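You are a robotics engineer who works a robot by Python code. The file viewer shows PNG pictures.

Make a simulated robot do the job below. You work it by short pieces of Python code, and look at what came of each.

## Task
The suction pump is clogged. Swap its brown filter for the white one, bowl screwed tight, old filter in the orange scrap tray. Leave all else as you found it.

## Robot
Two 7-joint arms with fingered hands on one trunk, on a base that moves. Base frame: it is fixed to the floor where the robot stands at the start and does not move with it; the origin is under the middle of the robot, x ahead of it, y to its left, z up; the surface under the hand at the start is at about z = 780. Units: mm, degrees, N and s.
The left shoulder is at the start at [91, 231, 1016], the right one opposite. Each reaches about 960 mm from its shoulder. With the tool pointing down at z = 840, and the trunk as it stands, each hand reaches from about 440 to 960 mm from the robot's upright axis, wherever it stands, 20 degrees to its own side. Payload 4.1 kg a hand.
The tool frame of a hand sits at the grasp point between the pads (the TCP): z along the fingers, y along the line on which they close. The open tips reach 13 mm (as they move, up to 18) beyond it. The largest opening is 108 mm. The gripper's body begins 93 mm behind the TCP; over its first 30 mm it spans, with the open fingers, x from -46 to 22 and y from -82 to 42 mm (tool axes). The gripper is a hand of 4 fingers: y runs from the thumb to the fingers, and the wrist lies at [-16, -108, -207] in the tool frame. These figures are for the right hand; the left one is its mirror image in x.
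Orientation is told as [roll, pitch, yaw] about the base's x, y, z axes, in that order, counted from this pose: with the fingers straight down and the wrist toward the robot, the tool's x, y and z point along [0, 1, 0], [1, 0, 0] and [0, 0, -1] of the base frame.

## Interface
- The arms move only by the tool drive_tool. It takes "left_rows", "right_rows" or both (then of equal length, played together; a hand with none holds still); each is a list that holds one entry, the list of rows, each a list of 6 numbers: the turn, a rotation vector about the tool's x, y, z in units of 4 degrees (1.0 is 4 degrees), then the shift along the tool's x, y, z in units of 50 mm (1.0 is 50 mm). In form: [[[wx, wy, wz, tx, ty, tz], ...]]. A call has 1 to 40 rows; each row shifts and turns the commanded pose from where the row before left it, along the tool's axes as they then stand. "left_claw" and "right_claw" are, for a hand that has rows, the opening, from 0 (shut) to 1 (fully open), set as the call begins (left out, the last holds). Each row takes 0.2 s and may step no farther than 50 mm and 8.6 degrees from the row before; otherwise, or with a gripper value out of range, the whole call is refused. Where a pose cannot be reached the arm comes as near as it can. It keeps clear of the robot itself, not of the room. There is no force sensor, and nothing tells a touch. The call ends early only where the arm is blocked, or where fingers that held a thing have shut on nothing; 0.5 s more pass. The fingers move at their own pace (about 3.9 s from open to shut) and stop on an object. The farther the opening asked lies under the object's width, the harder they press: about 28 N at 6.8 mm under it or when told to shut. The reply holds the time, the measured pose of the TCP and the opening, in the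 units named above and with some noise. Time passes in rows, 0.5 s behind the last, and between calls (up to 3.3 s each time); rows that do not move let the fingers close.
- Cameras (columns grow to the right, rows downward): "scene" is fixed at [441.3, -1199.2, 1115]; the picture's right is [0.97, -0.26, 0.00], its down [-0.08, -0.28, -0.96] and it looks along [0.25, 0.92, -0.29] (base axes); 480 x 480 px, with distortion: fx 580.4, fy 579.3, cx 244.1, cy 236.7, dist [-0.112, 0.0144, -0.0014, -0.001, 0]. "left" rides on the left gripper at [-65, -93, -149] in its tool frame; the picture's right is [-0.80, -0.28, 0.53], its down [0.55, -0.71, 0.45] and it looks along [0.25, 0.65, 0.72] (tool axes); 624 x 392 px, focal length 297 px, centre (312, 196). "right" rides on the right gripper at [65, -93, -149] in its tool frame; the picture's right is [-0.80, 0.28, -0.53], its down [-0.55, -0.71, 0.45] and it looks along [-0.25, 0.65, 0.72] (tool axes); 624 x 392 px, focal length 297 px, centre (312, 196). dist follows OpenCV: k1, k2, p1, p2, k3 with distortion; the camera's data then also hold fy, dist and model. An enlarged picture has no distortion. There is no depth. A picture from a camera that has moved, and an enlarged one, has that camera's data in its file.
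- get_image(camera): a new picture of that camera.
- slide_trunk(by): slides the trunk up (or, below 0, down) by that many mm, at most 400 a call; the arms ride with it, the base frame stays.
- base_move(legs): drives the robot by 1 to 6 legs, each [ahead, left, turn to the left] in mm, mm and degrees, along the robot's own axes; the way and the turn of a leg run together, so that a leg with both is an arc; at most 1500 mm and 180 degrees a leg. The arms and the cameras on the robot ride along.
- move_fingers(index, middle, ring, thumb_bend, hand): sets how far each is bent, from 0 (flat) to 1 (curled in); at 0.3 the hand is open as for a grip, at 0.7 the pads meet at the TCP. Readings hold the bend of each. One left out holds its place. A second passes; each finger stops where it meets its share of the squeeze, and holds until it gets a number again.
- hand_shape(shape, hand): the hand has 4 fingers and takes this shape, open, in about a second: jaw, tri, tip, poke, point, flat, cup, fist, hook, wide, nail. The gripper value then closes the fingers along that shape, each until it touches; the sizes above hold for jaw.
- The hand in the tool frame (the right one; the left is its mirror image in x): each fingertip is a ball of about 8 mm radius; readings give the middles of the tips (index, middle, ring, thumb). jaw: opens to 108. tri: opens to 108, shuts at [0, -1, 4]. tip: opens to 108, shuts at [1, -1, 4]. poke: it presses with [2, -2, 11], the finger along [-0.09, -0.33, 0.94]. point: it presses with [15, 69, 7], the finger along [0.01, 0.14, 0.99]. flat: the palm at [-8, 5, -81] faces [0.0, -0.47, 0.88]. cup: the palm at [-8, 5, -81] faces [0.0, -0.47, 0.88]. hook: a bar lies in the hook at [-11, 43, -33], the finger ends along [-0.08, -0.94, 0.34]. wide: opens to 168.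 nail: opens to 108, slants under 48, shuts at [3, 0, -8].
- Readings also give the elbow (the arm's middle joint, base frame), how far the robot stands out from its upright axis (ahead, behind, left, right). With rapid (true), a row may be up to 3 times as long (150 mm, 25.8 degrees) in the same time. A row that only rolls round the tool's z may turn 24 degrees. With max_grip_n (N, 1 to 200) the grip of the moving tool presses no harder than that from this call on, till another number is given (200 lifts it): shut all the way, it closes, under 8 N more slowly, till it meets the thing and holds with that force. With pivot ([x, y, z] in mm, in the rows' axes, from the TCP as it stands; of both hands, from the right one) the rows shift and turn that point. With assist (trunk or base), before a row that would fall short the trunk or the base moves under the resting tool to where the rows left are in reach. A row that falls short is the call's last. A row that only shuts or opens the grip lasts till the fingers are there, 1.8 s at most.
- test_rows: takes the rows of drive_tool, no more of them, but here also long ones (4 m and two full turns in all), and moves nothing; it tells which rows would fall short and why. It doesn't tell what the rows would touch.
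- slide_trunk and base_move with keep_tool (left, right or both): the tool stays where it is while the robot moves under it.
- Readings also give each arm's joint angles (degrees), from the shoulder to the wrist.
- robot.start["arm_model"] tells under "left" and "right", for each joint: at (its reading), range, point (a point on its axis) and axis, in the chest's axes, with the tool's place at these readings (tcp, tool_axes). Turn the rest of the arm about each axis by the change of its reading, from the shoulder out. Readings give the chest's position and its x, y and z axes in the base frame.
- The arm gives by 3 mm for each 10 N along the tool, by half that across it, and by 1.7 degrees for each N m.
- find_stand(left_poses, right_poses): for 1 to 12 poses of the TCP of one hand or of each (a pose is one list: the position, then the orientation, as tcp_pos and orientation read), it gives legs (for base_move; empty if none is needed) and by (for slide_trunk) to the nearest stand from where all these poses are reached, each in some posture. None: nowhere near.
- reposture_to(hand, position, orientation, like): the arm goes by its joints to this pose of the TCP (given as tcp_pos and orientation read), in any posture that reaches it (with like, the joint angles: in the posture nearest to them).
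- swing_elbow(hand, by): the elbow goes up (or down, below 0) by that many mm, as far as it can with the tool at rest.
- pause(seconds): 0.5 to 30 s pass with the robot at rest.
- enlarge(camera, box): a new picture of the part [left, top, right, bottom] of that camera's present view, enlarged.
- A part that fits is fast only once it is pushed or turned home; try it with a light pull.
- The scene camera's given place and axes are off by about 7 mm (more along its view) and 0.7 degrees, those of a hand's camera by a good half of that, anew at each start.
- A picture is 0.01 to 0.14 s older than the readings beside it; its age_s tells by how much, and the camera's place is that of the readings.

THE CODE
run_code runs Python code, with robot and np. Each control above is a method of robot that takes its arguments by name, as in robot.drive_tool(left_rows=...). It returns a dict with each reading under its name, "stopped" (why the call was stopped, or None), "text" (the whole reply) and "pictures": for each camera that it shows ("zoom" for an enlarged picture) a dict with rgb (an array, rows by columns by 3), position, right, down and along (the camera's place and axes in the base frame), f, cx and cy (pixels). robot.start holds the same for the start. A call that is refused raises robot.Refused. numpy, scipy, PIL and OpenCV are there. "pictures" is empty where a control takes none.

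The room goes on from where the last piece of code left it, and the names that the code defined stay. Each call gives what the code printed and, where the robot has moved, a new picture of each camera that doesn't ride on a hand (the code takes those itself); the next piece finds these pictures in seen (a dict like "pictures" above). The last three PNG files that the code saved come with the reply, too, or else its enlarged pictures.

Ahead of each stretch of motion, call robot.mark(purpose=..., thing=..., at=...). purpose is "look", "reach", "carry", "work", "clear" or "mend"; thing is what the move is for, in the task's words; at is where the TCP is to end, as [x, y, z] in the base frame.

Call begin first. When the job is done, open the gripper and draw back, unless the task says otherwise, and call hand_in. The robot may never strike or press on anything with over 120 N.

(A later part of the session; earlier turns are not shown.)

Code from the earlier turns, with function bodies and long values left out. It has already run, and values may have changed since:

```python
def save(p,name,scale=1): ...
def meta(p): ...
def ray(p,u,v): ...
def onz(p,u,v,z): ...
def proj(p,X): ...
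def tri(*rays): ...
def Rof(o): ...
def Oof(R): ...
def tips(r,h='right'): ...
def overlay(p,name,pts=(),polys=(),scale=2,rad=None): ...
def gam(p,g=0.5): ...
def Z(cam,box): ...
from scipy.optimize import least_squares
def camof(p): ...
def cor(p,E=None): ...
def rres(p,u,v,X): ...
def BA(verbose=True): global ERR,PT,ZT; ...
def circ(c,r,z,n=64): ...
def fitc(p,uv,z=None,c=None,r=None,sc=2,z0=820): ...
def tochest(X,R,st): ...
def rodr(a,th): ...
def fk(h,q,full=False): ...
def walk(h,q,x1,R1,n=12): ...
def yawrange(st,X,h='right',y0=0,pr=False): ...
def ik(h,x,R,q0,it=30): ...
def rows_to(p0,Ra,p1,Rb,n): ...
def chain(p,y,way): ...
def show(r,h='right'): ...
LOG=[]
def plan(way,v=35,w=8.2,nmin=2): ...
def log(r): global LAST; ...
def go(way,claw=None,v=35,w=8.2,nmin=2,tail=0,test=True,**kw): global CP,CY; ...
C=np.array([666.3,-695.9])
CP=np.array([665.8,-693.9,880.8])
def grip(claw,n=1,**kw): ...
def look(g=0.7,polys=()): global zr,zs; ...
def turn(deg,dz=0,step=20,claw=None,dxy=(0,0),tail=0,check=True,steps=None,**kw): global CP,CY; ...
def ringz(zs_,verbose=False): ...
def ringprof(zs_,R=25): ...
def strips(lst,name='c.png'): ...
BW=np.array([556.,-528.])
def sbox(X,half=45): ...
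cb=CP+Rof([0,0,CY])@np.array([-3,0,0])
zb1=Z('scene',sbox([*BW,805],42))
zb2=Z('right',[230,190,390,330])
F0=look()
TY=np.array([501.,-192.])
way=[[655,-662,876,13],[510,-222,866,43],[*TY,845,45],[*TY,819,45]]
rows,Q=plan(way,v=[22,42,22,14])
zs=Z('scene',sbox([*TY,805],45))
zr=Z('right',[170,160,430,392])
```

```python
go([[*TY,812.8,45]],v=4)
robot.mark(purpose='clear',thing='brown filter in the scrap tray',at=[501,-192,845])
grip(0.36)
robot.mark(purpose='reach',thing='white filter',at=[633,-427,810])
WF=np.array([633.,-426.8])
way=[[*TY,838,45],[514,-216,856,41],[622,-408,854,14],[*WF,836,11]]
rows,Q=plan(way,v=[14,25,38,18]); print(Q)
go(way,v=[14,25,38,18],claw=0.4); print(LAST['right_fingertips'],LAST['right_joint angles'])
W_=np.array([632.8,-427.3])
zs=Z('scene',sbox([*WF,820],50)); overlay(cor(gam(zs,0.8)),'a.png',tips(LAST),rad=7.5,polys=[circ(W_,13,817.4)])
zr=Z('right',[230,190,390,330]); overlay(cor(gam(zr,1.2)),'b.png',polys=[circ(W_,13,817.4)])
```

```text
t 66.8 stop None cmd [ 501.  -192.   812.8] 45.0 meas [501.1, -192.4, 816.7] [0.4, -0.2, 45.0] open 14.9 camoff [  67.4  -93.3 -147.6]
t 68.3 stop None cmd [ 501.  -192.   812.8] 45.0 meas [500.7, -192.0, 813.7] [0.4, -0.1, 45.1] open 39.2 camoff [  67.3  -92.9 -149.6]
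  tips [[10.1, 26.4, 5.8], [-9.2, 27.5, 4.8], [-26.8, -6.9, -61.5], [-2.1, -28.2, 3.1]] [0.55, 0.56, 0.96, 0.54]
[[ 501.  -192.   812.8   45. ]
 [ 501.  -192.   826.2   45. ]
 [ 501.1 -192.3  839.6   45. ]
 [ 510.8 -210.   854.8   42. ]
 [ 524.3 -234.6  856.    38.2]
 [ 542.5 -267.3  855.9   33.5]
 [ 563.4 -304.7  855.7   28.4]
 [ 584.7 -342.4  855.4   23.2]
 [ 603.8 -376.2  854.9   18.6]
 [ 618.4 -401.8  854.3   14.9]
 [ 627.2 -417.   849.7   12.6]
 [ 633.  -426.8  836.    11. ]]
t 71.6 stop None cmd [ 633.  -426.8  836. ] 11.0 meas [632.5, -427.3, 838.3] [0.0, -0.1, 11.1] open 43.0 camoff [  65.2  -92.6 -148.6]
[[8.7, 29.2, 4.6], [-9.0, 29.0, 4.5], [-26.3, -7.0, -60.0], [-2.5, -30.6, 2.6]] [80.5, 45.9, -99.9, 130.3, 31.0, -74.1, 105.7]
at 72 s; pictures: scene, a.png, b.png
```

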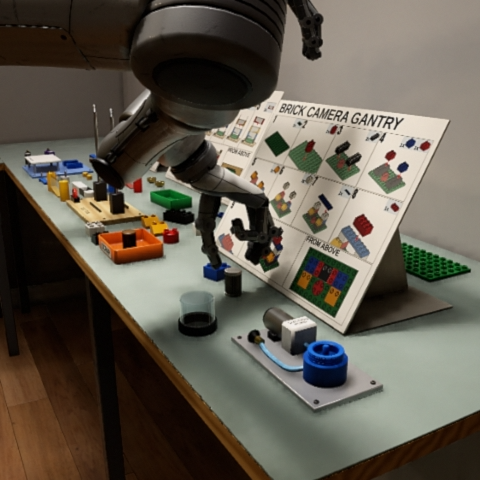

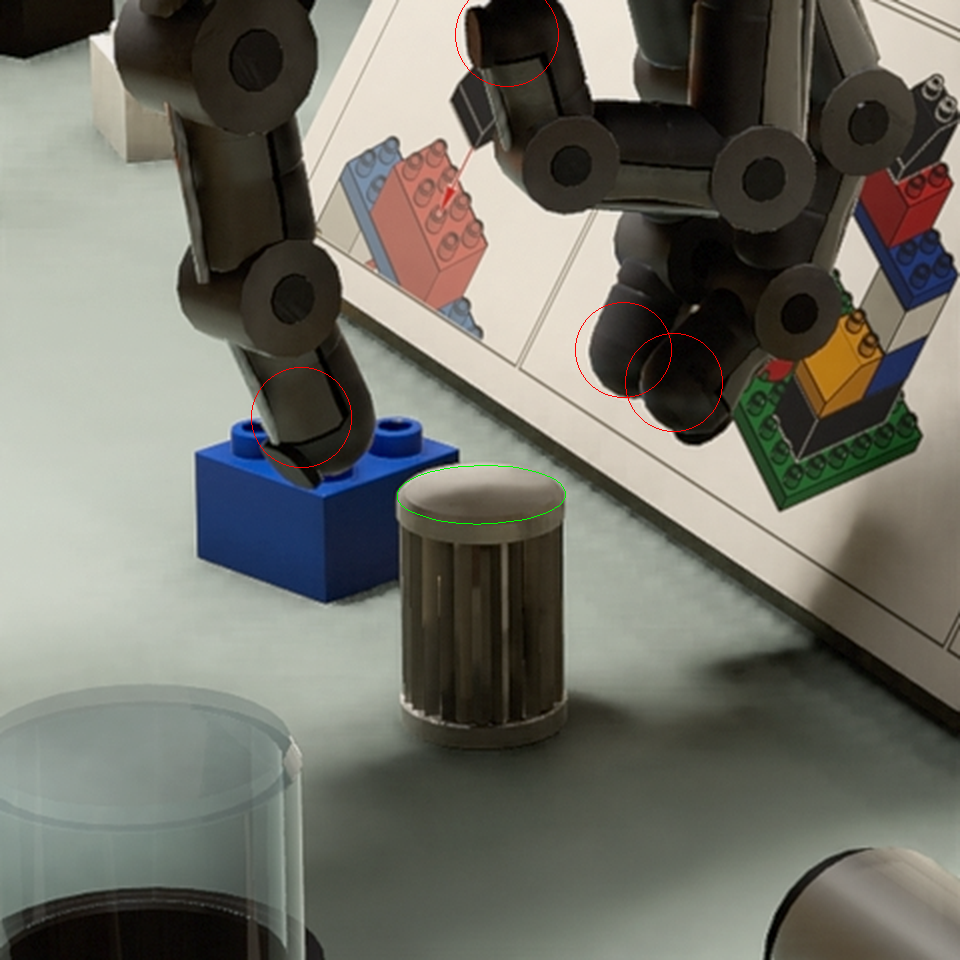

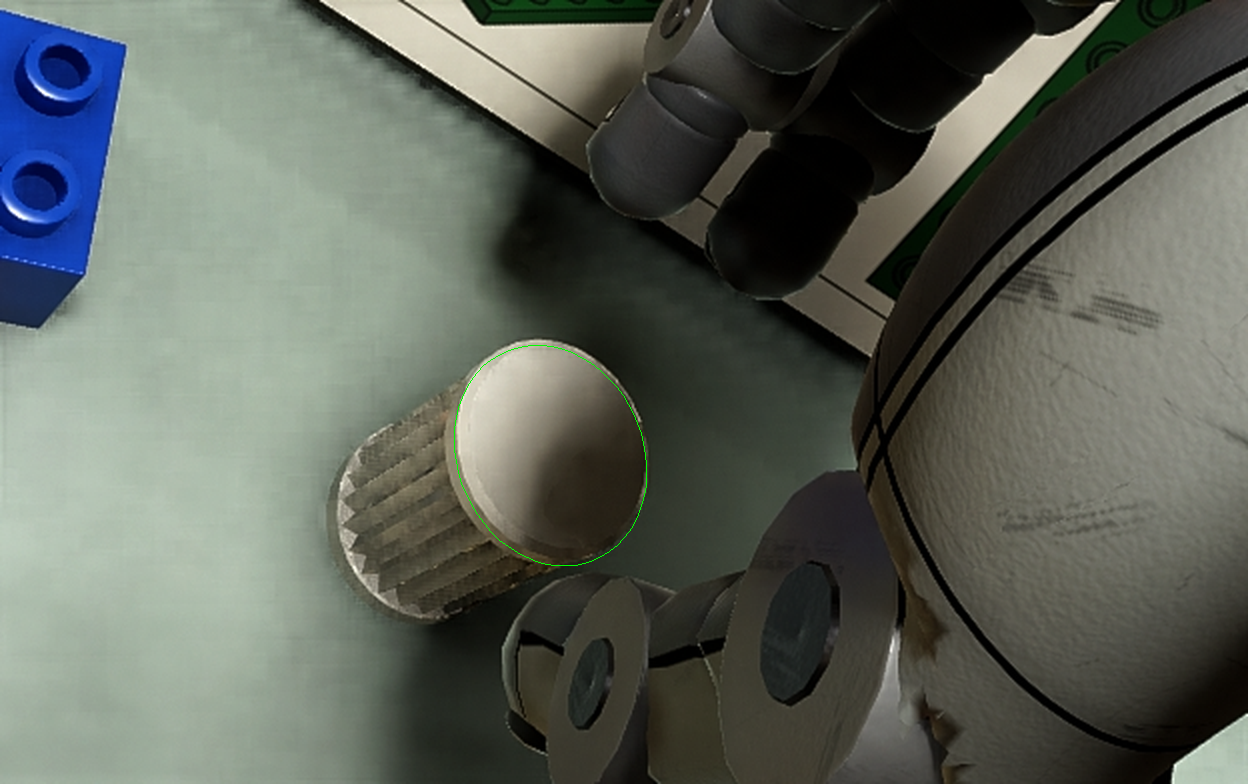

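```python
go([[*WF,810.2,11]],v=10)
grip(0,max_grip_n=12); g0=Z('right',[230,190,390,330]); save(g0,'c.png',2)
assert 9<LAST['right_opening']<24
robot.mark(purpose='carry',thing='white filter into the pump socket',at=[666.5,-695.3,841])
way=[[*WF,830,11],[637,-460,866,11],[663,-668,874,11],[666.5,-695.3,866,11]]
rows,Q=plan(way,v=[12,25,38,18]); print(Q)
go(way,v=[12,25,38,18]); print(LAST['right_fingertips'],LAST['right_joint angles'])
F2=look()
```

```text
t 72.6 stop None cmd [ 633.  -426.8  810.2] 11.0 meas [632.8, -427.3, 812.9] [0.0, -0.1, 11.1] open 43.0 camoff [  66.5  -91.8 -149.3]
t 74.5 stop None cmd [ 633.  -426.8  810.2] 11.0 meas [632.5, -427.4, 812.9] [0.0, -0.1, 11.1] open 14.6 camoff [  66.4  -91.8 -149.4]
  tips [[10.3, 13.5, 5.3], [-9.3, 14.7, 4.5], [-26.7, -6.5, -65.4], [0.0, -17.5, 2.9]] [0.65, 0.65, 0.99, 0.63]
[[ 633.  -426.8  810.2   11. ]
 [ 633.  -426.8  820.9   11. ]
 [ 633.1 -428.   835.3   11. ]
 [ 635.1 -444.2  857.2   11. ]
 [ 637.8 -467.   866.9   11. ]
 [ 641.8 -499.2  869.4   11. ]
 [ 646.9 -540.3  871.3   11. ]
 [ 652.5 -584.4  872.7   11. ]
 [ 657.7 -625.9  873.6   11. ]
 [ 661.9 -659.1  874.    11. ]
 [ 664.6 -680.4  872.3   11. ]
 [ 666.5 -695.3  866.    11. ]]
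t 77.4 stop None cmd [ 666.5 -695.3  866. ] 11.0 meas [665.5, -692.7, 865.6] [0.0, -0.1, 11.1] open 15.5 camoff [  64.6  -92.6 -149.4]
[[9.8, 12.8, 3.7], [-9.1, 14.6, 3.3], [-26.9, -4.9, -70.4], [0.0, -17.5, 2.9]] [76.6, 84.1, -102.1, 129.5, 34.1, -42.9, 79.7]
at 77 s; pictures: scene, c.png, a.png, b.png
```

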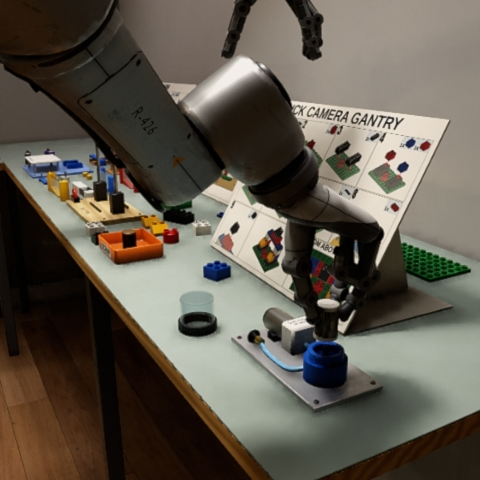

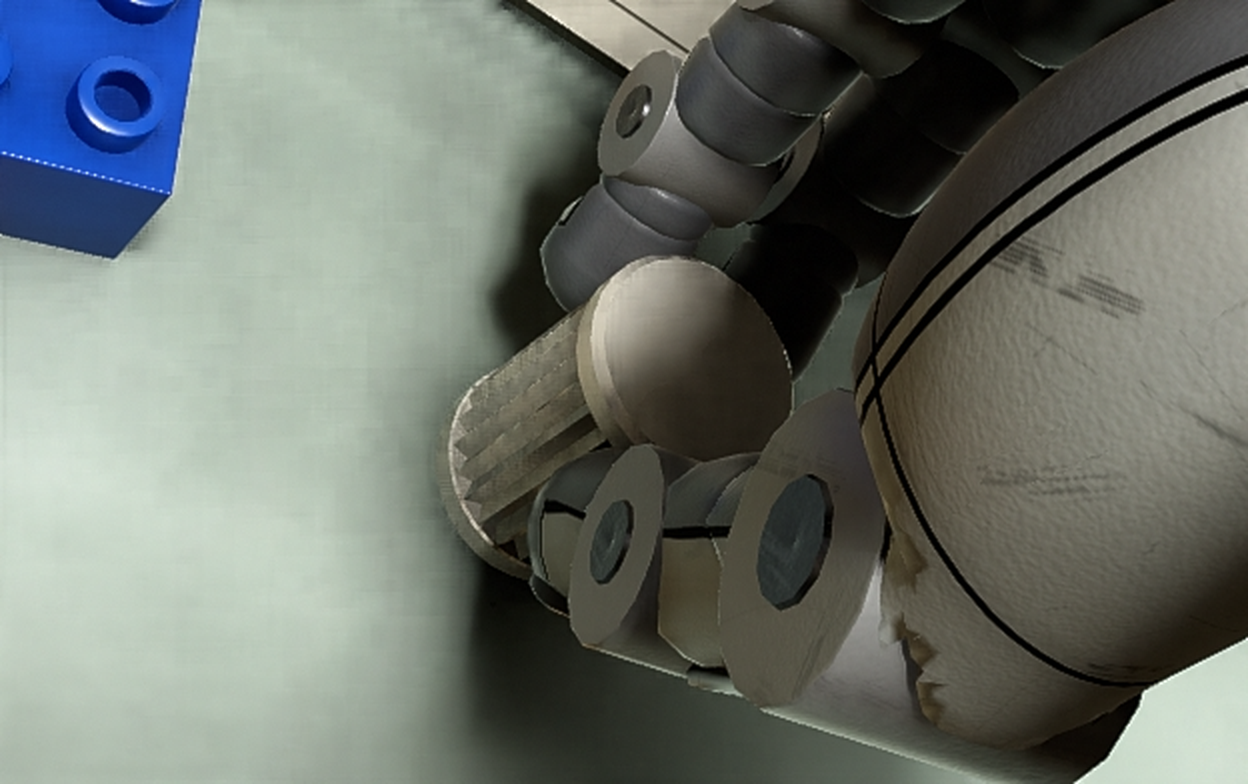

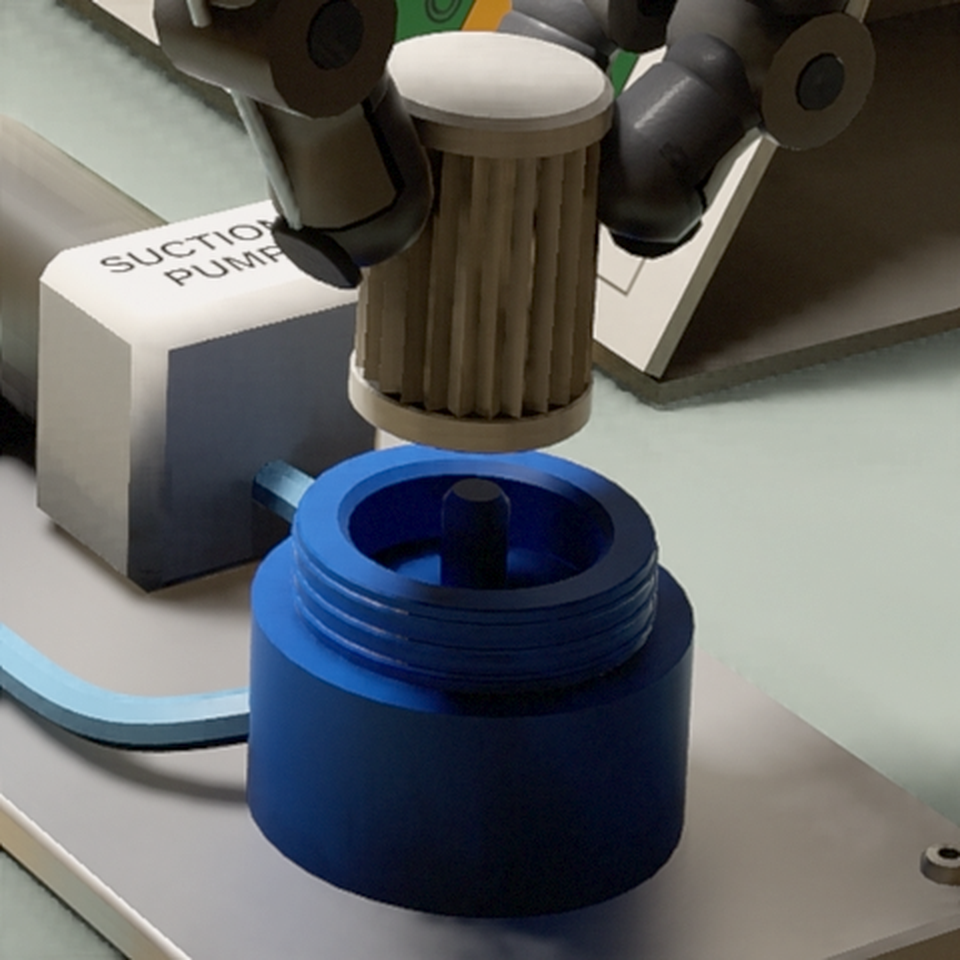

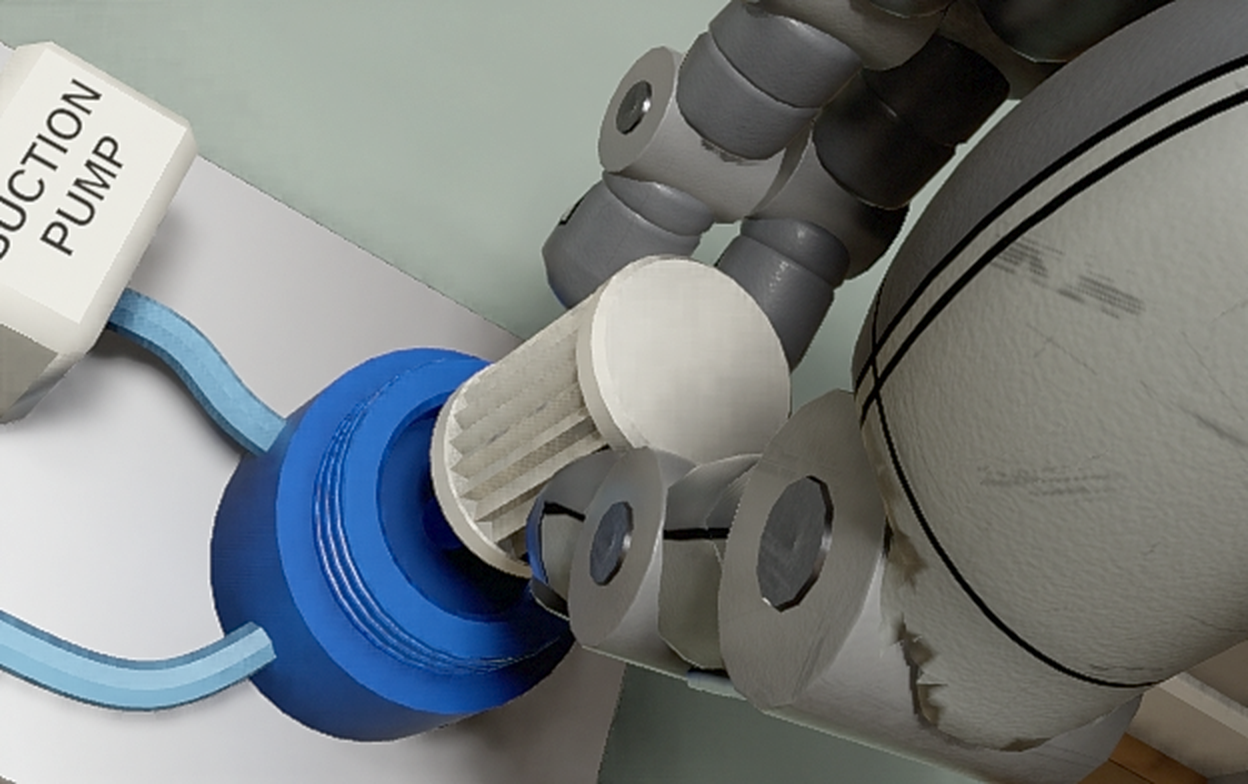

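```python
def raycirc(q,uv,c,r,sc=2):
    return np.array([np.linalg.norm(onz(q,u/sc,v/sc,c[2])[:2]-c[:2])-r for u,v in uv])
qs,qr=cor(F2[0]),cor(F2[1])
sh_s=[(252,590),(275,648),(340,695),(470,717),(590,705),(665,668),(694,620)]
so_s=[(334,515),(370,563),(470,590),(570,580),(613,535),(580,484),(475,460),(380,475)]
sh_r=[(276,500),(288,430),(325,376),(380,352),(430,349),(285,580),(325,655),(390,703),(450,714),(520,695)]
so_r=[(366,500),(377,445),(405,408),(440,396),(378,560),(415,610),(470,630),(520,618)]
fb_s=[(350,398),(375,430),(420,447),(475,452),(530,449),(570,436),(590,413)]
fb_r=[(431,470),(434,435),(445,405),(436,505),(455,542),(485,567),(520,577)]
ft_s=[(395,45),(440,33),(495,32),(560,43),(602,68),(613,97),(595,120),(550,131),(490,131),(430,122)]
ft_r=[(588,340),(598,296),(625,266),(665,255),(720,270),(765,312),(789,375),(780,430),(600,400),(625,440)]
def f(x):
    c=np.array([x[0],x[1],811.]); q2=dict(qr); q2['position']=qr['position']+x[2:5]; c2=np.array([x[0],x[1],x[5]])
    return np.concatenate([raycirc(qs,sh_s,c,x[7]),raycirc(q2,sh_r,c,x[7]),raycirc(qs,so_s,c2,x[6]),raycirc(q2,so_r,c2,x[6]),
      raycirc(qs,fb_s,x[8:11],x[14]),raycirc(q2,fb_r,x[8:11],x[14]),raycirc(qs,ft_s,x[11:14],x[14]),raycirc(q2,ft_r,x[11:14],x[14]),0.15*x[2:5]])
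s=least_squares(f,[*C,0,0,0,821,14.6,24,*C,836,*C,873,12.5])
with np.printoptions(precision=2): print(s.x,np.abs(s.fun).max()); print('bottom off',s.x[8:10]-s.x[:2],'top off',s.x[11:13]-s.x[:2])
for e in LOG[-14:]:
    R=Rof(e[2]['right_orientation']); print(e[0],e[1],np.array(e[2]['right_tcp_pos'])-e[0],e[3]['position']-R@np.array([65.4,-93,-149])-e[0],e[2]['chest position'],e[2]['chest axes'][0])
```

```text
[ 665.89 -696.96   -1.7    -1.82   -0.74  820.81   15.16   23.86  665.32
 -696.18  835.65  666.82 -695.4   871.95   13.  ] 1.1309362765529158
bottom off [-0.57  0.78] top off [0.92 1.56]
[ 556. -528.  815.] 120.0 [-0.3  0.3  2.5] [-2.1  1.3  1.8] [93.9, -388.5, 1139.7] [1.0, -0.0076, -0.0045]
[ 556.  -528.   808.3] 120.0 [-0.9  0.1  3.7] [-2.2 -0.2  3.1] [93.6, -388.6, 1139.5] [1.0, -0.0076, -0.0042]
[ 556.  -528.   808.3] 120.0 [-0.9 -1.2  2. ] [-2.3 -0.6  1.5] [93.9, -388.5, 1139.4] [1.0, -0.0076, -0.0045]
[ 665.8 -695.5  868. ] 11.0 [-0.8 -1.4  2. ] [-0.8 -0.1  1.9] [94.2, -387.8, 1140.5] [1.0, -0.0076, -0.0041]
[ 666.5 -695.3  841. ] 11.0 [ 0.7 -0.4 -0.1] [-0.5 -1.3  1.8] [94.4, -388.8, 1139.5] [1.0, -0.0076, -0.0042]
[ 666.5 -695.3  841. ] 11.0 [ 0.6 -0.4  0.3] [-0.2 -1.1  2.4] [94.3, -388.7, 1139.5] [1.0, -0.0076, -0.0041]
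[ 666.5 -695.3  866. ] 11.0 [ 0.1 -3.2  1.4] [-0.6 -1.5  2. ] [94.3, -388.7, 1139.5] [1.0, -0.0076, -0.0041]
[ 501. -192.  819.] 45.0 [-0.3  0.6  2.4] [-1.3  2.2  2.9] [94.5, -386.0, 1139.8] [1.0, -0.0076, -0.0044]
[ 501.  -192.   812.8] 45.0 [ 0.1 -0.4  3.9] [-1.6  0.8  2.5] [94.2, -386.1, 1139.9] [1.0, -0.0076, -0.0041]
[ 501.  -192.   812.8] 45.0 [-0.3  0.   0.9] [-1.6  1.4  1.5] [94.5, -385.9, 1139.8] [1.0, -0.0076, -0.0044]
[ 633.  -426.8  836. ] 11.0 [-0.5 -0.5  2.3] [-0.1 -0.6  1.9] [94.7, -387.1, 1141.0] [1.0, -0.0076, -0.0045]
[ 633.  -426.8  810.2] 11.0 [-0.2 -0.5  2.7] [0.8 0.8 3. ] [94.8, -387.1, 1141.0] [1.0, -0.0076, -0.0046]
[ 633.  -426.8  810.2] 11.0 [-0.5 -0.6  2.7] [0.5 0.6 3.1] [94.7, -387.0, 1141.0] [1.0, -0.0076, -0.0045]
[ 666.5 -695.3  866. ] 11.0 [-1.   2.6 -0.4] [-0.5  1.9 -0. ] [94.4, -388.4, 1138.2] [1.0, -0.0076, -0.0041]
at 77 s; pictures: none, as the robot has not moved
```

```python
go([[666.9,-695.9,856,11]],v=5); print(LAST['right_fingertips'])
F3=look()
```

```text
t 78.5 stop None cmd [ 666.9 -695.9  856. ] 11.0 meas [666.9, -696.2, 855.8] [0.0, -0.1, 11.2] open 15.1 camoff [  65.8  -94.4 -148.6]
[[9.6, 13.1, 5.0], [-9.1, 14.6, 3.3], [-26.9, -4.9, -70.4], [0.0, -17.5, 2.9]]
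at 78 s; pictures: scene, a.png, b.png
```

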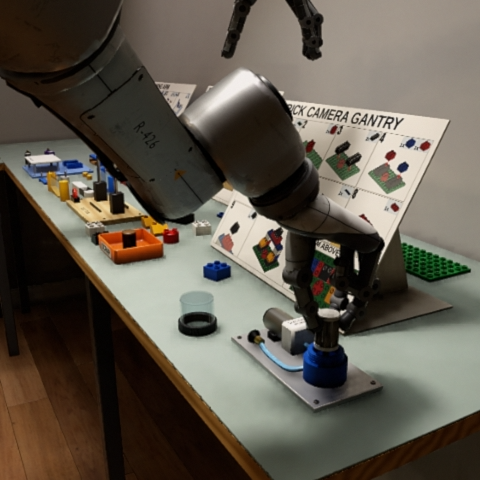

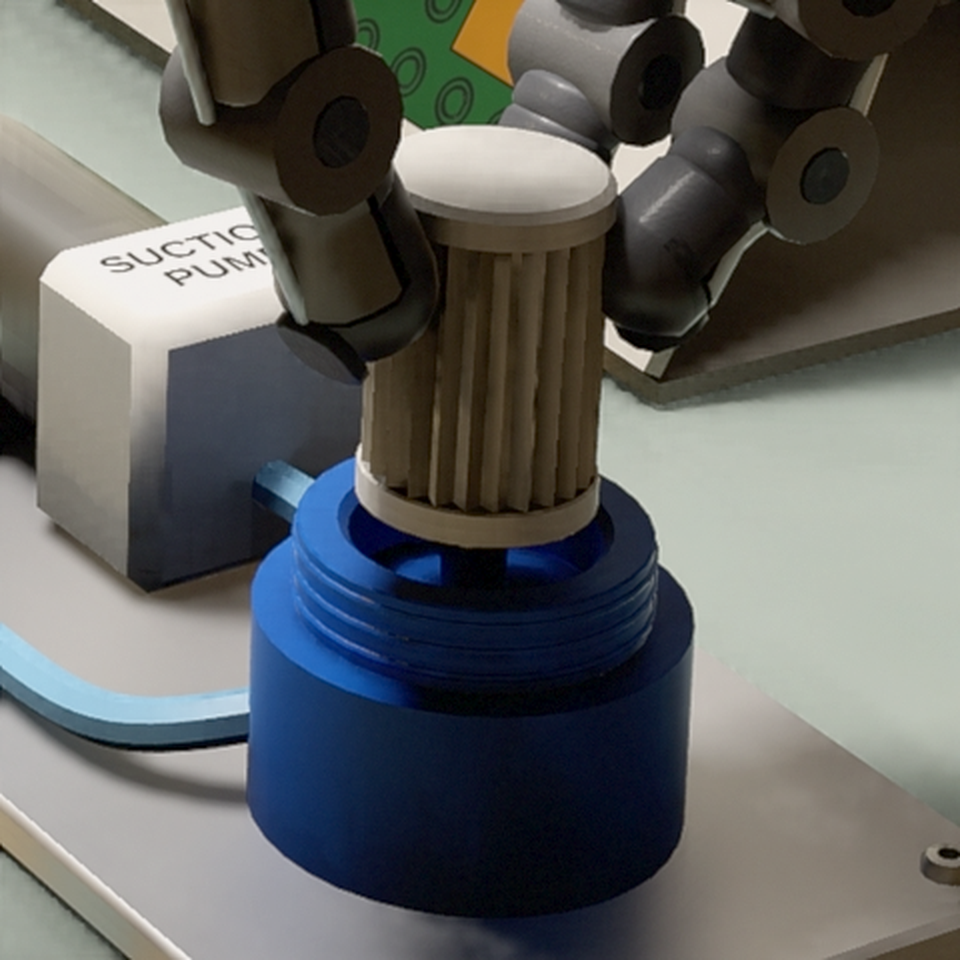

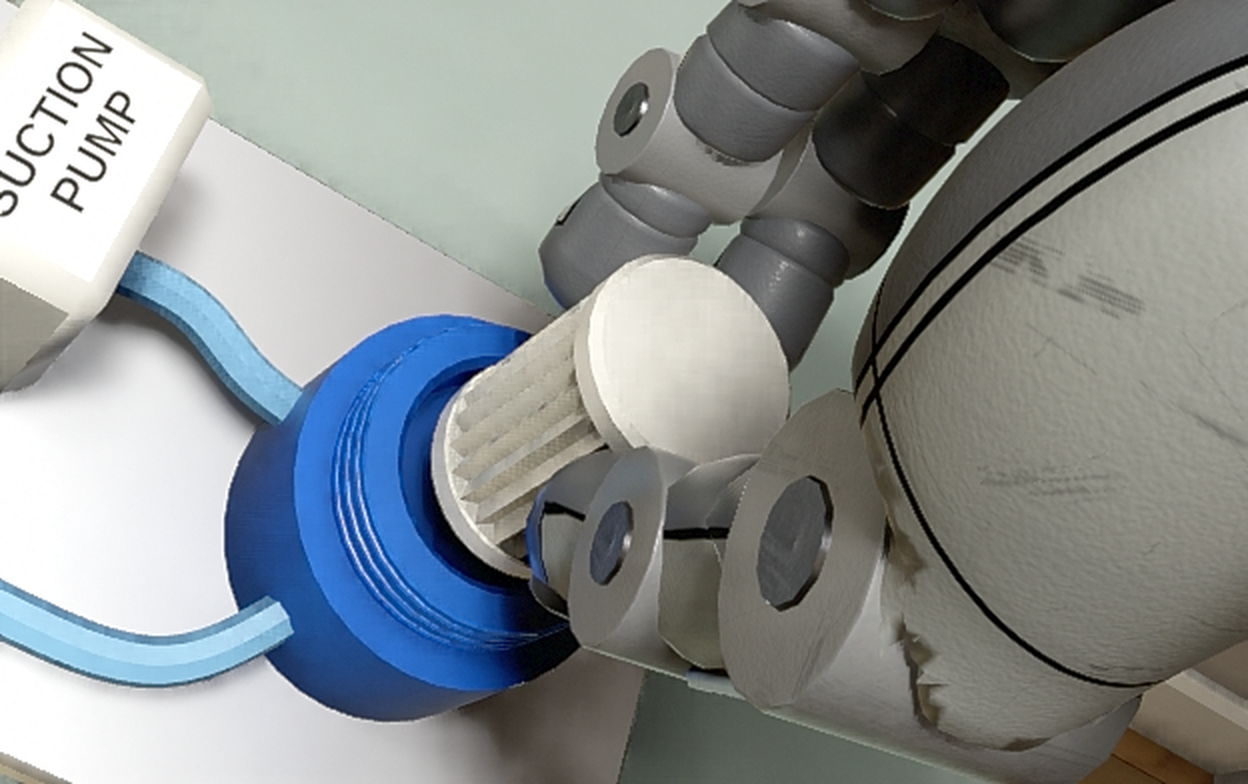

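```python
X2=s.x.copy(); HC=X2[:2].copy()
def camshift(zr_,sh,so):
    q=cor(zr_)
    def f(x):
        q2=dict(q); q2['position']=q['position']+x
        return np.concatenate([raycirc(q2,sh,np.array([*HC,811]),X2[7]),raycirc(q2,so,np.array([*HC,X2[5]]),X2[6]) if so else [],[0.05*x[0],0.05*x[1],1.0*(x[2]-X2[4])]])
    s=least_squares(f,[0,0,0]); return q['position']+s.x,np.abs(s.fun).max()
c2,_=camshift(F2[1],sh_r,so_r)
c3,e3=camshift(F3[1],[(293,470),(305,400),(345,345),(400,318),(450,314),(303,555),(345,632),(410,680),(470,692),(540,674)],[(386,470),(396,415),(425,373),(470,356),(398,533),(437,585),(490,606),(520,604)])
print(c3-c2,e3,'bottom off now',X2[8:10]-HC+(c3-c2)[:2], 'z',X2[10]+(c3-c2)[2])
print(fitc(F3[0],[(356,492),(382,524),(427,543),(482,548),(537,545),(577,530),(597,507)],z=X2[10]+(c3-c2)[2],r=13)[0][:2]-HC)
```

```text
[  0.6  -2.4 -10.6] 1.0124494345182136 bottom off now [ 0.1 -1.7] z 825.0249380406585
[-0.1 -0.5]
at 78 s; pictures: none, as the robot has not moved
```

```python
robot.mark(purpose='work',thing='white filter: press it home in the socket',at=[666.5,-695.2,840])
go([[666.8,-695.0,853,11],[666.4,-695.2,839.5,11]],v=3); print(LAST['right_fingertips'])
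F4=look(polys=[circ(C,13,848)]); overlay(cor(gam(F0[0],0.7)),'c.png',polys=[circ(C,13,848)])
```

```text
t 80.2 stop None cmd [ 666.4 -695.2  839.5] 11.0 meas [666.9, -695.4, 842.1] [0.0, -0.2, 11.2] open 15.2 camoff [  66.4  -94.2 -148. ]
[[9.1, 13.0, 4.1], [-9.8, 13.8, 4.2], [-26.9, -4.9, -70.4], [0.0, -17.5, 2.9]]
at 80 s; pictures: scene, a.png, b.png, c.png
```

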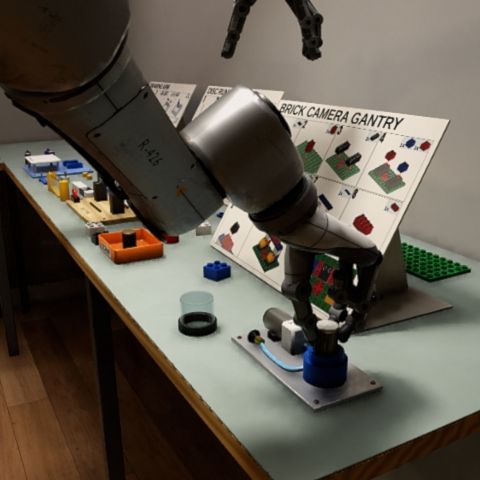

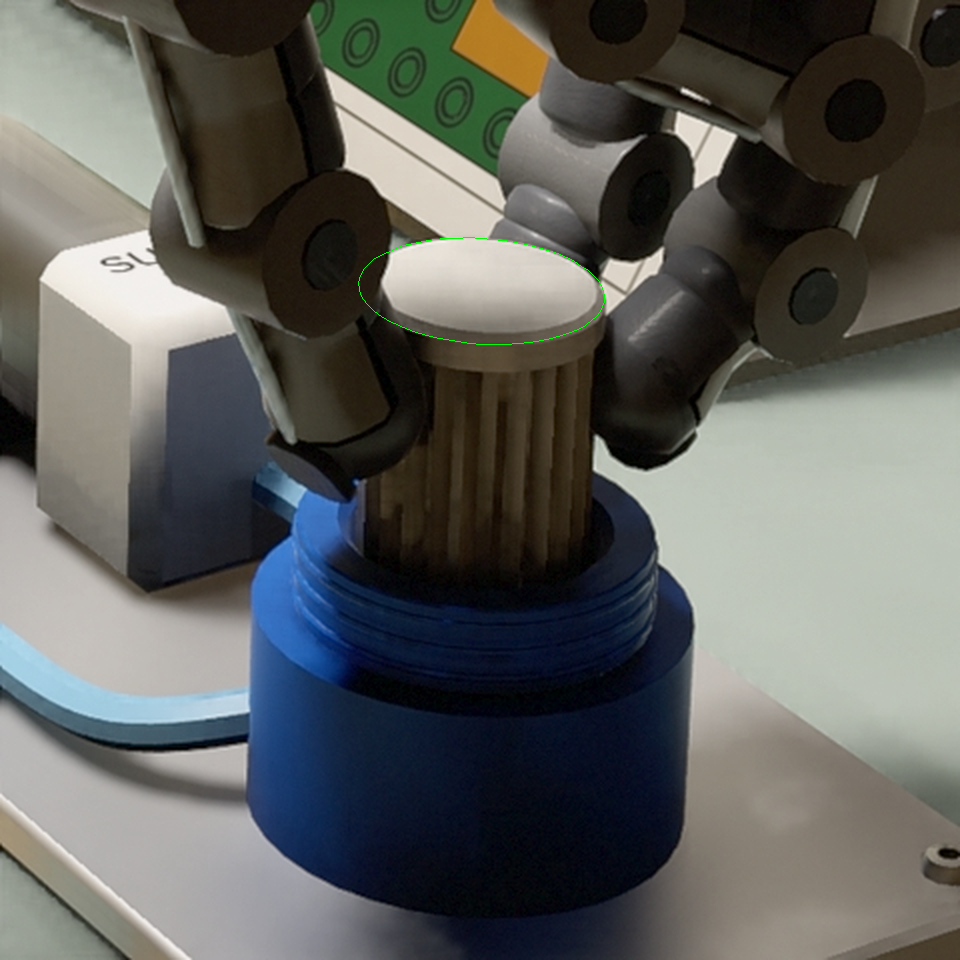

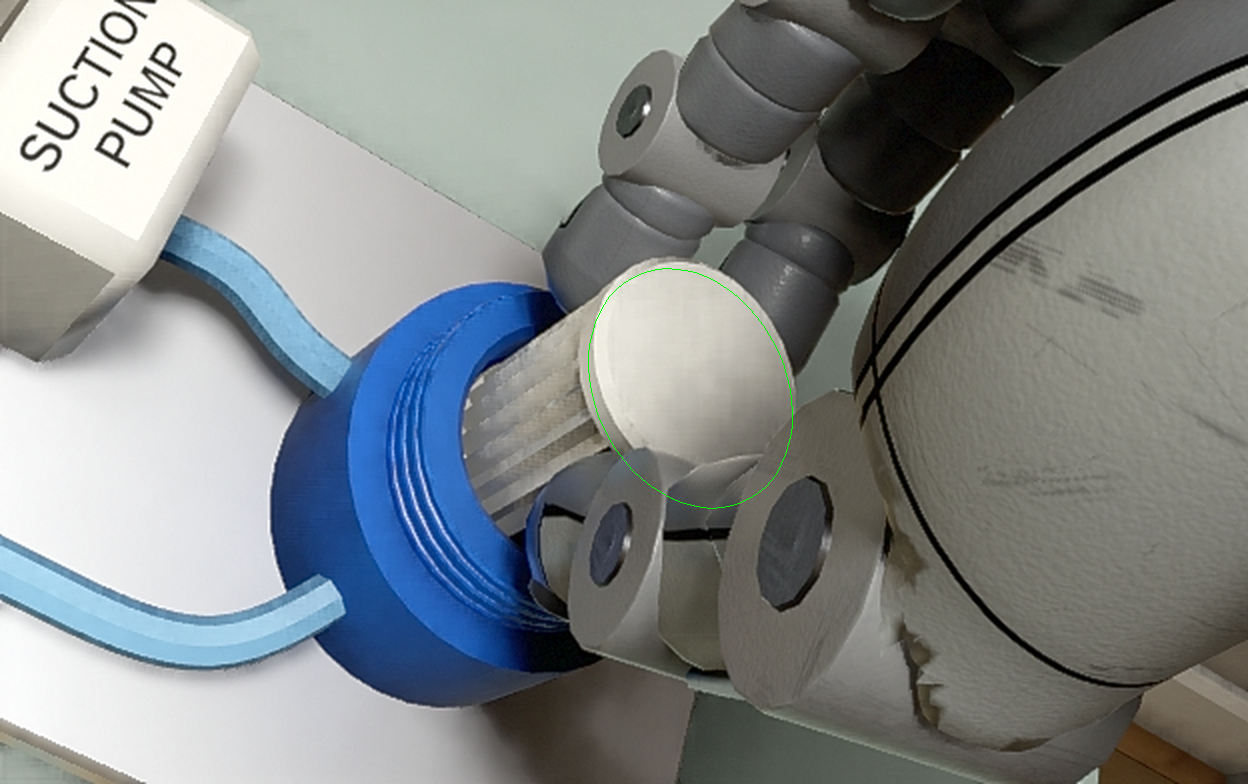

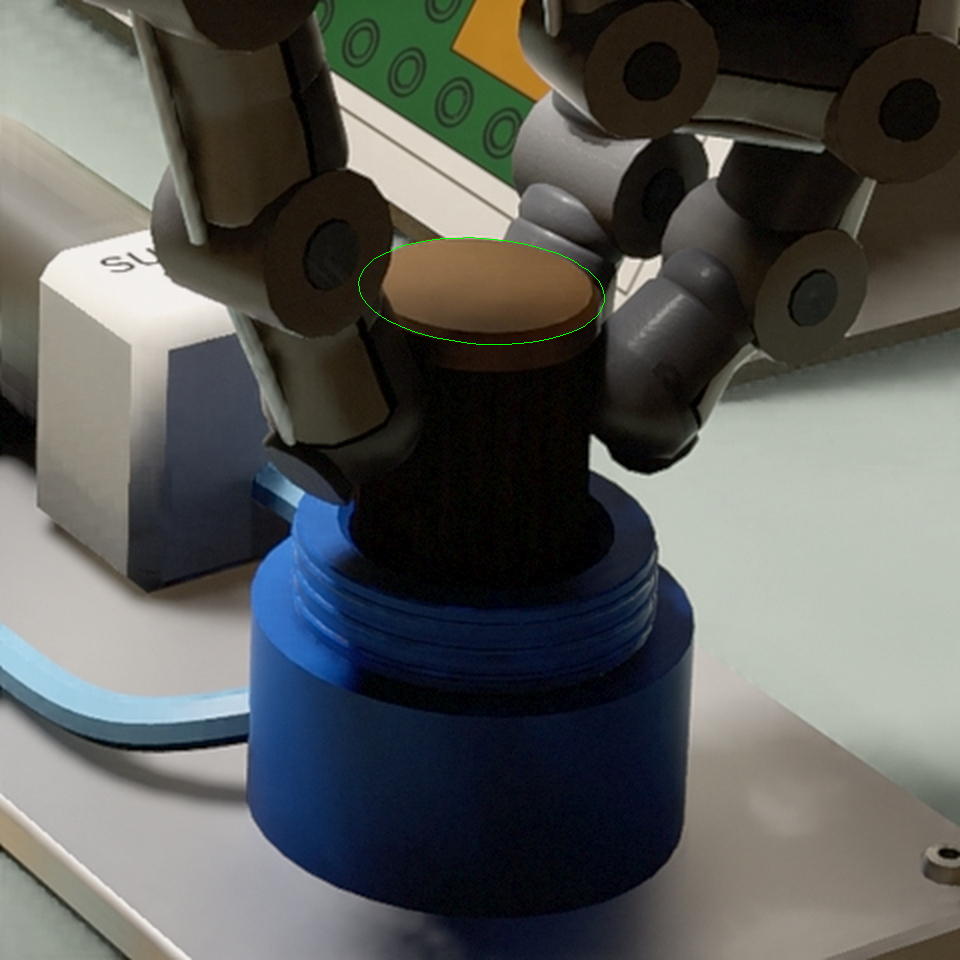

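```python
robot.mark(purpose='clear',thing='white filter in the socket',at=[666.4,-695.2,865])
grip(0.38)
F5=look(polys=[circ(C,13,848)])
overlay(cor(gam(zb2,0.7)),'c.png',polys=[circ([559.7,-526.8],25,ZT),circ([559.7,-526.8],21.5,ZT+43.5)])
print(fitc(zb1,[(303,690),(335,735),(410,763),(505,772),(600,765),(680,738)],z=ZT,r=25.2))
```

```text
t 81.7 stop None cmd [ 666.4 -695.2  839.5] 11.0 meas [665.3, -694.8, 840.5] [0.0, -0.1, 11.1] open 40.4 camoff [  65.4  -92.6 -148.7]
  tips [[10.1, 27.9, 4.8], [-10.2, 28.2, 3.0], [-27.4, -7.9, -60.1], [-1.6, -29.3, 2.2]] [0.54, 0.55, 0.96, 0.55]
(array([ 559.5, -527.6,   15. ]), np.float64(0.2929962172179401))
at 82 s; pictures: scene, a.png, b.png, c.png
```

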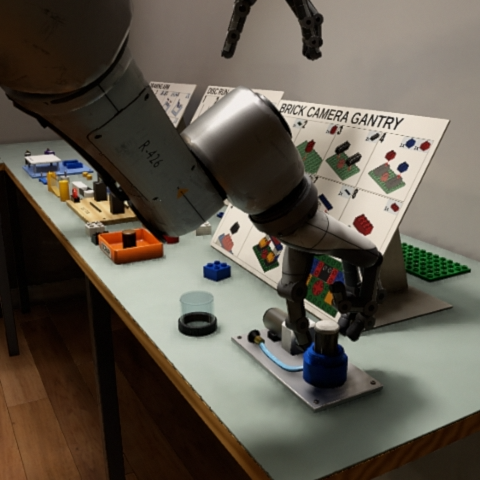

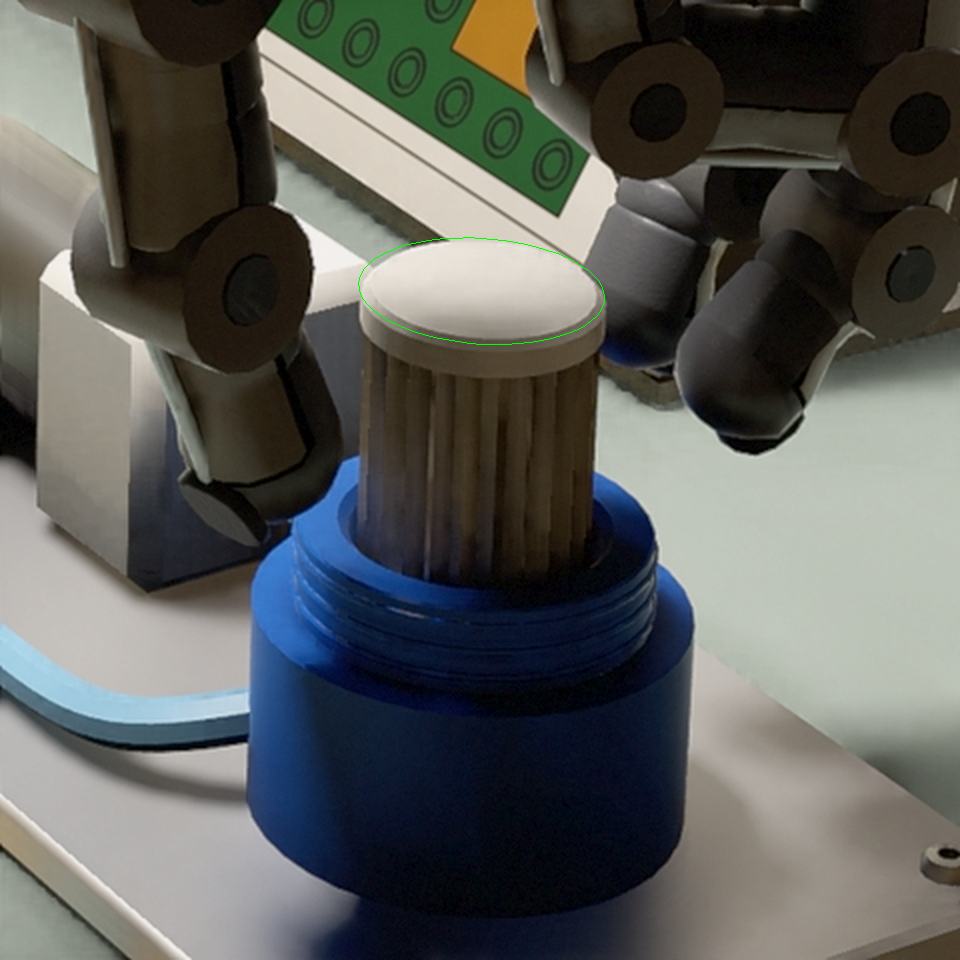

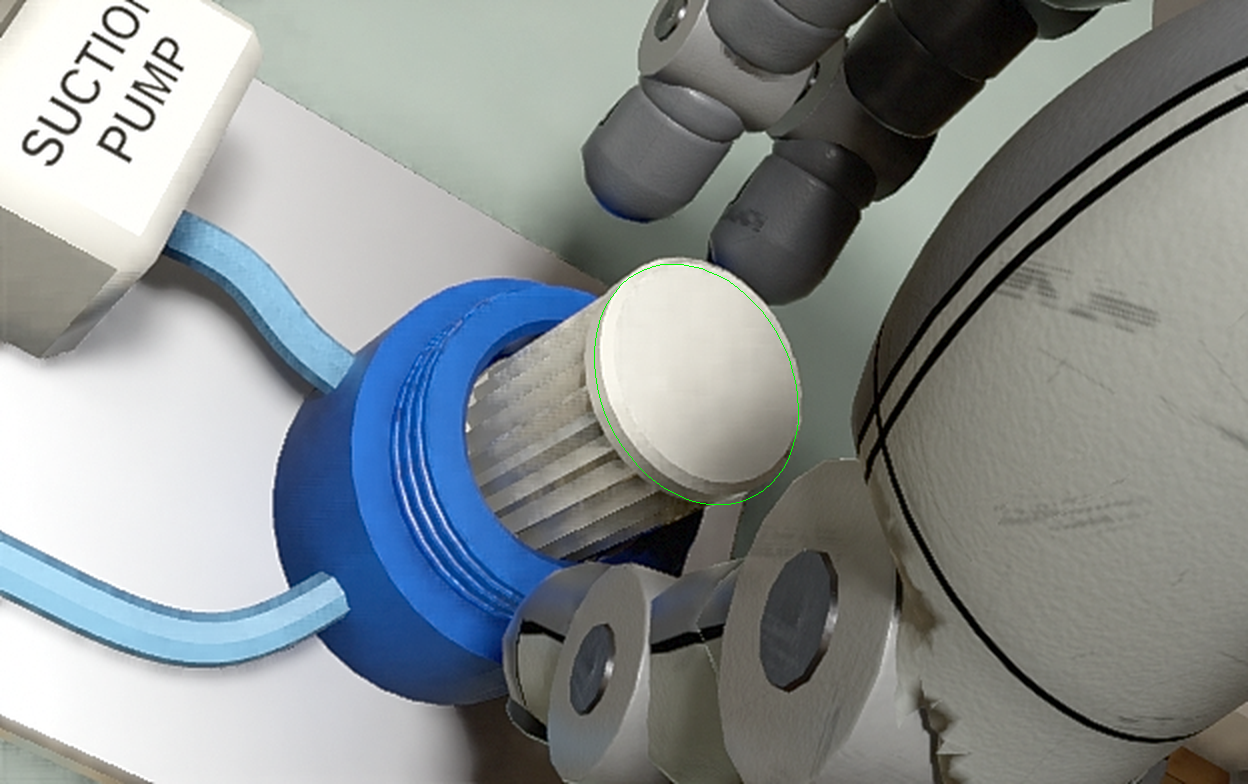

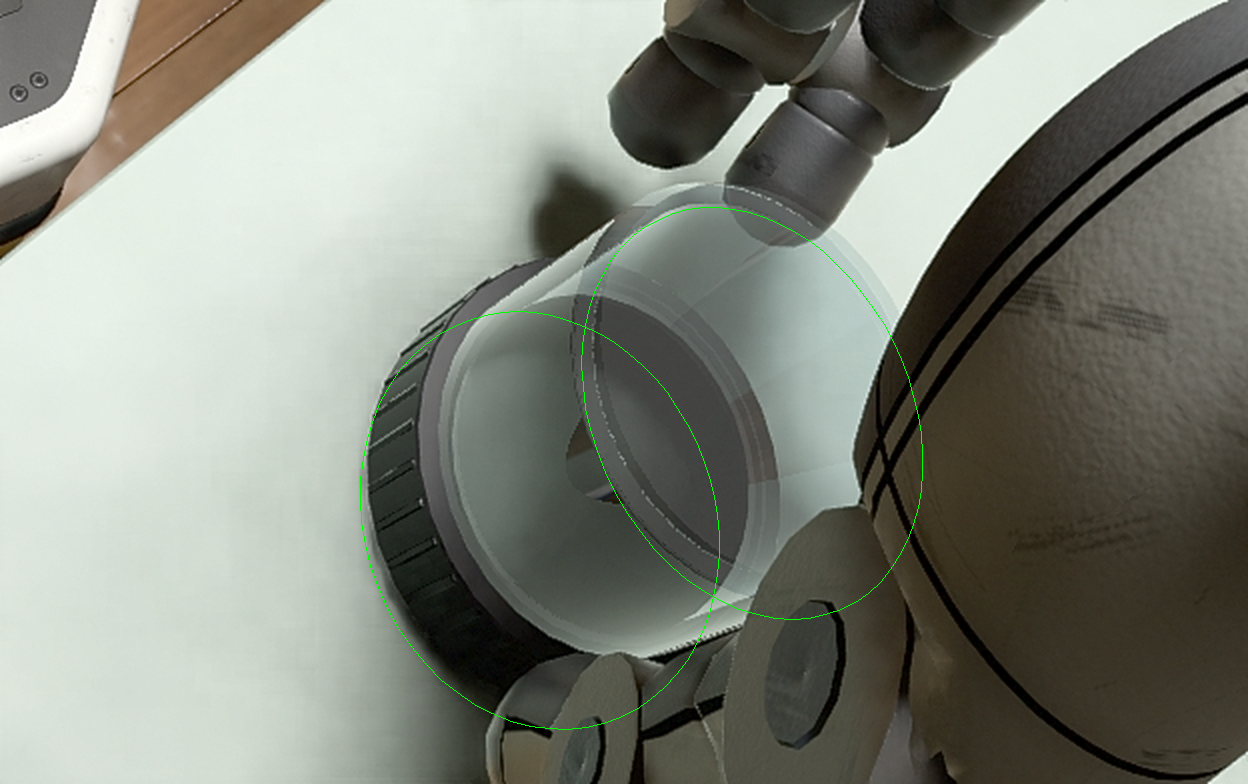

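```python
BG=np.array([559.,-526.7])
robot.mark(purpose='reach',thing='bowl on the table',at=[559,-526.7,811])
way=[[666.4,-695.2,864,12],[655,-678,878,24],[574,-550,862,102],[*BG,840,119],[*BG,811,120]]
go(way,v=[13,20,30,22,12],claw=0.58); print(LAST['right_fingertips'],LAST['right_joint angles'])
b0=Z('right',[230,190,390,330]); save(gam(b0,0.7),'a.png',2)
grip(0,max_grip_n=12)
b1=Z('right',[230,190,390,330]); save(gam(b1,0.7),'b.png',2)
zs=Z('scene',sbox([*BW,805],42)); overlay(cor(gam(zs,0.7)),'c.png',polys=[circ([559.5,-527.6],25,ZT)])
```

```text
t 86.5 stop None cmd [ 559.  -526.7  811. ] 120.0 meas [558.7, -528.6, 812.4] [0.0, -0.1, 119.9] open 61.2 camoff [  65.7  -91.5 -148.9]
[[9.9, 38.8, 5.6], [-10.1, 38.1, 3.9], [-27.2, -8.6, -60.0], [-4.2, -39.2, 2.8]] [84.4, 61.3, -97.8, 120.4, 122.1, -43.3, -67.1]
t 88.4 stop None cmd [ 559.  -526.7  811. ] 120.0 meas [558.9, -528.1, 812.1] [0.0, -0.1, 119.9] open 37.6 camoff [  65.8  -91.5 -148.8]
  tips [[9.7, 24.5, 4.9], [-9.8, 26.0, 4.2], [-27.4, -7.9, -66.4], [-1.0, -28.0, 2.9]] [0.57, 0.57, 0.99, 0.55]
at 88 s; pictures: scene, a.png, b.png, c.png
```

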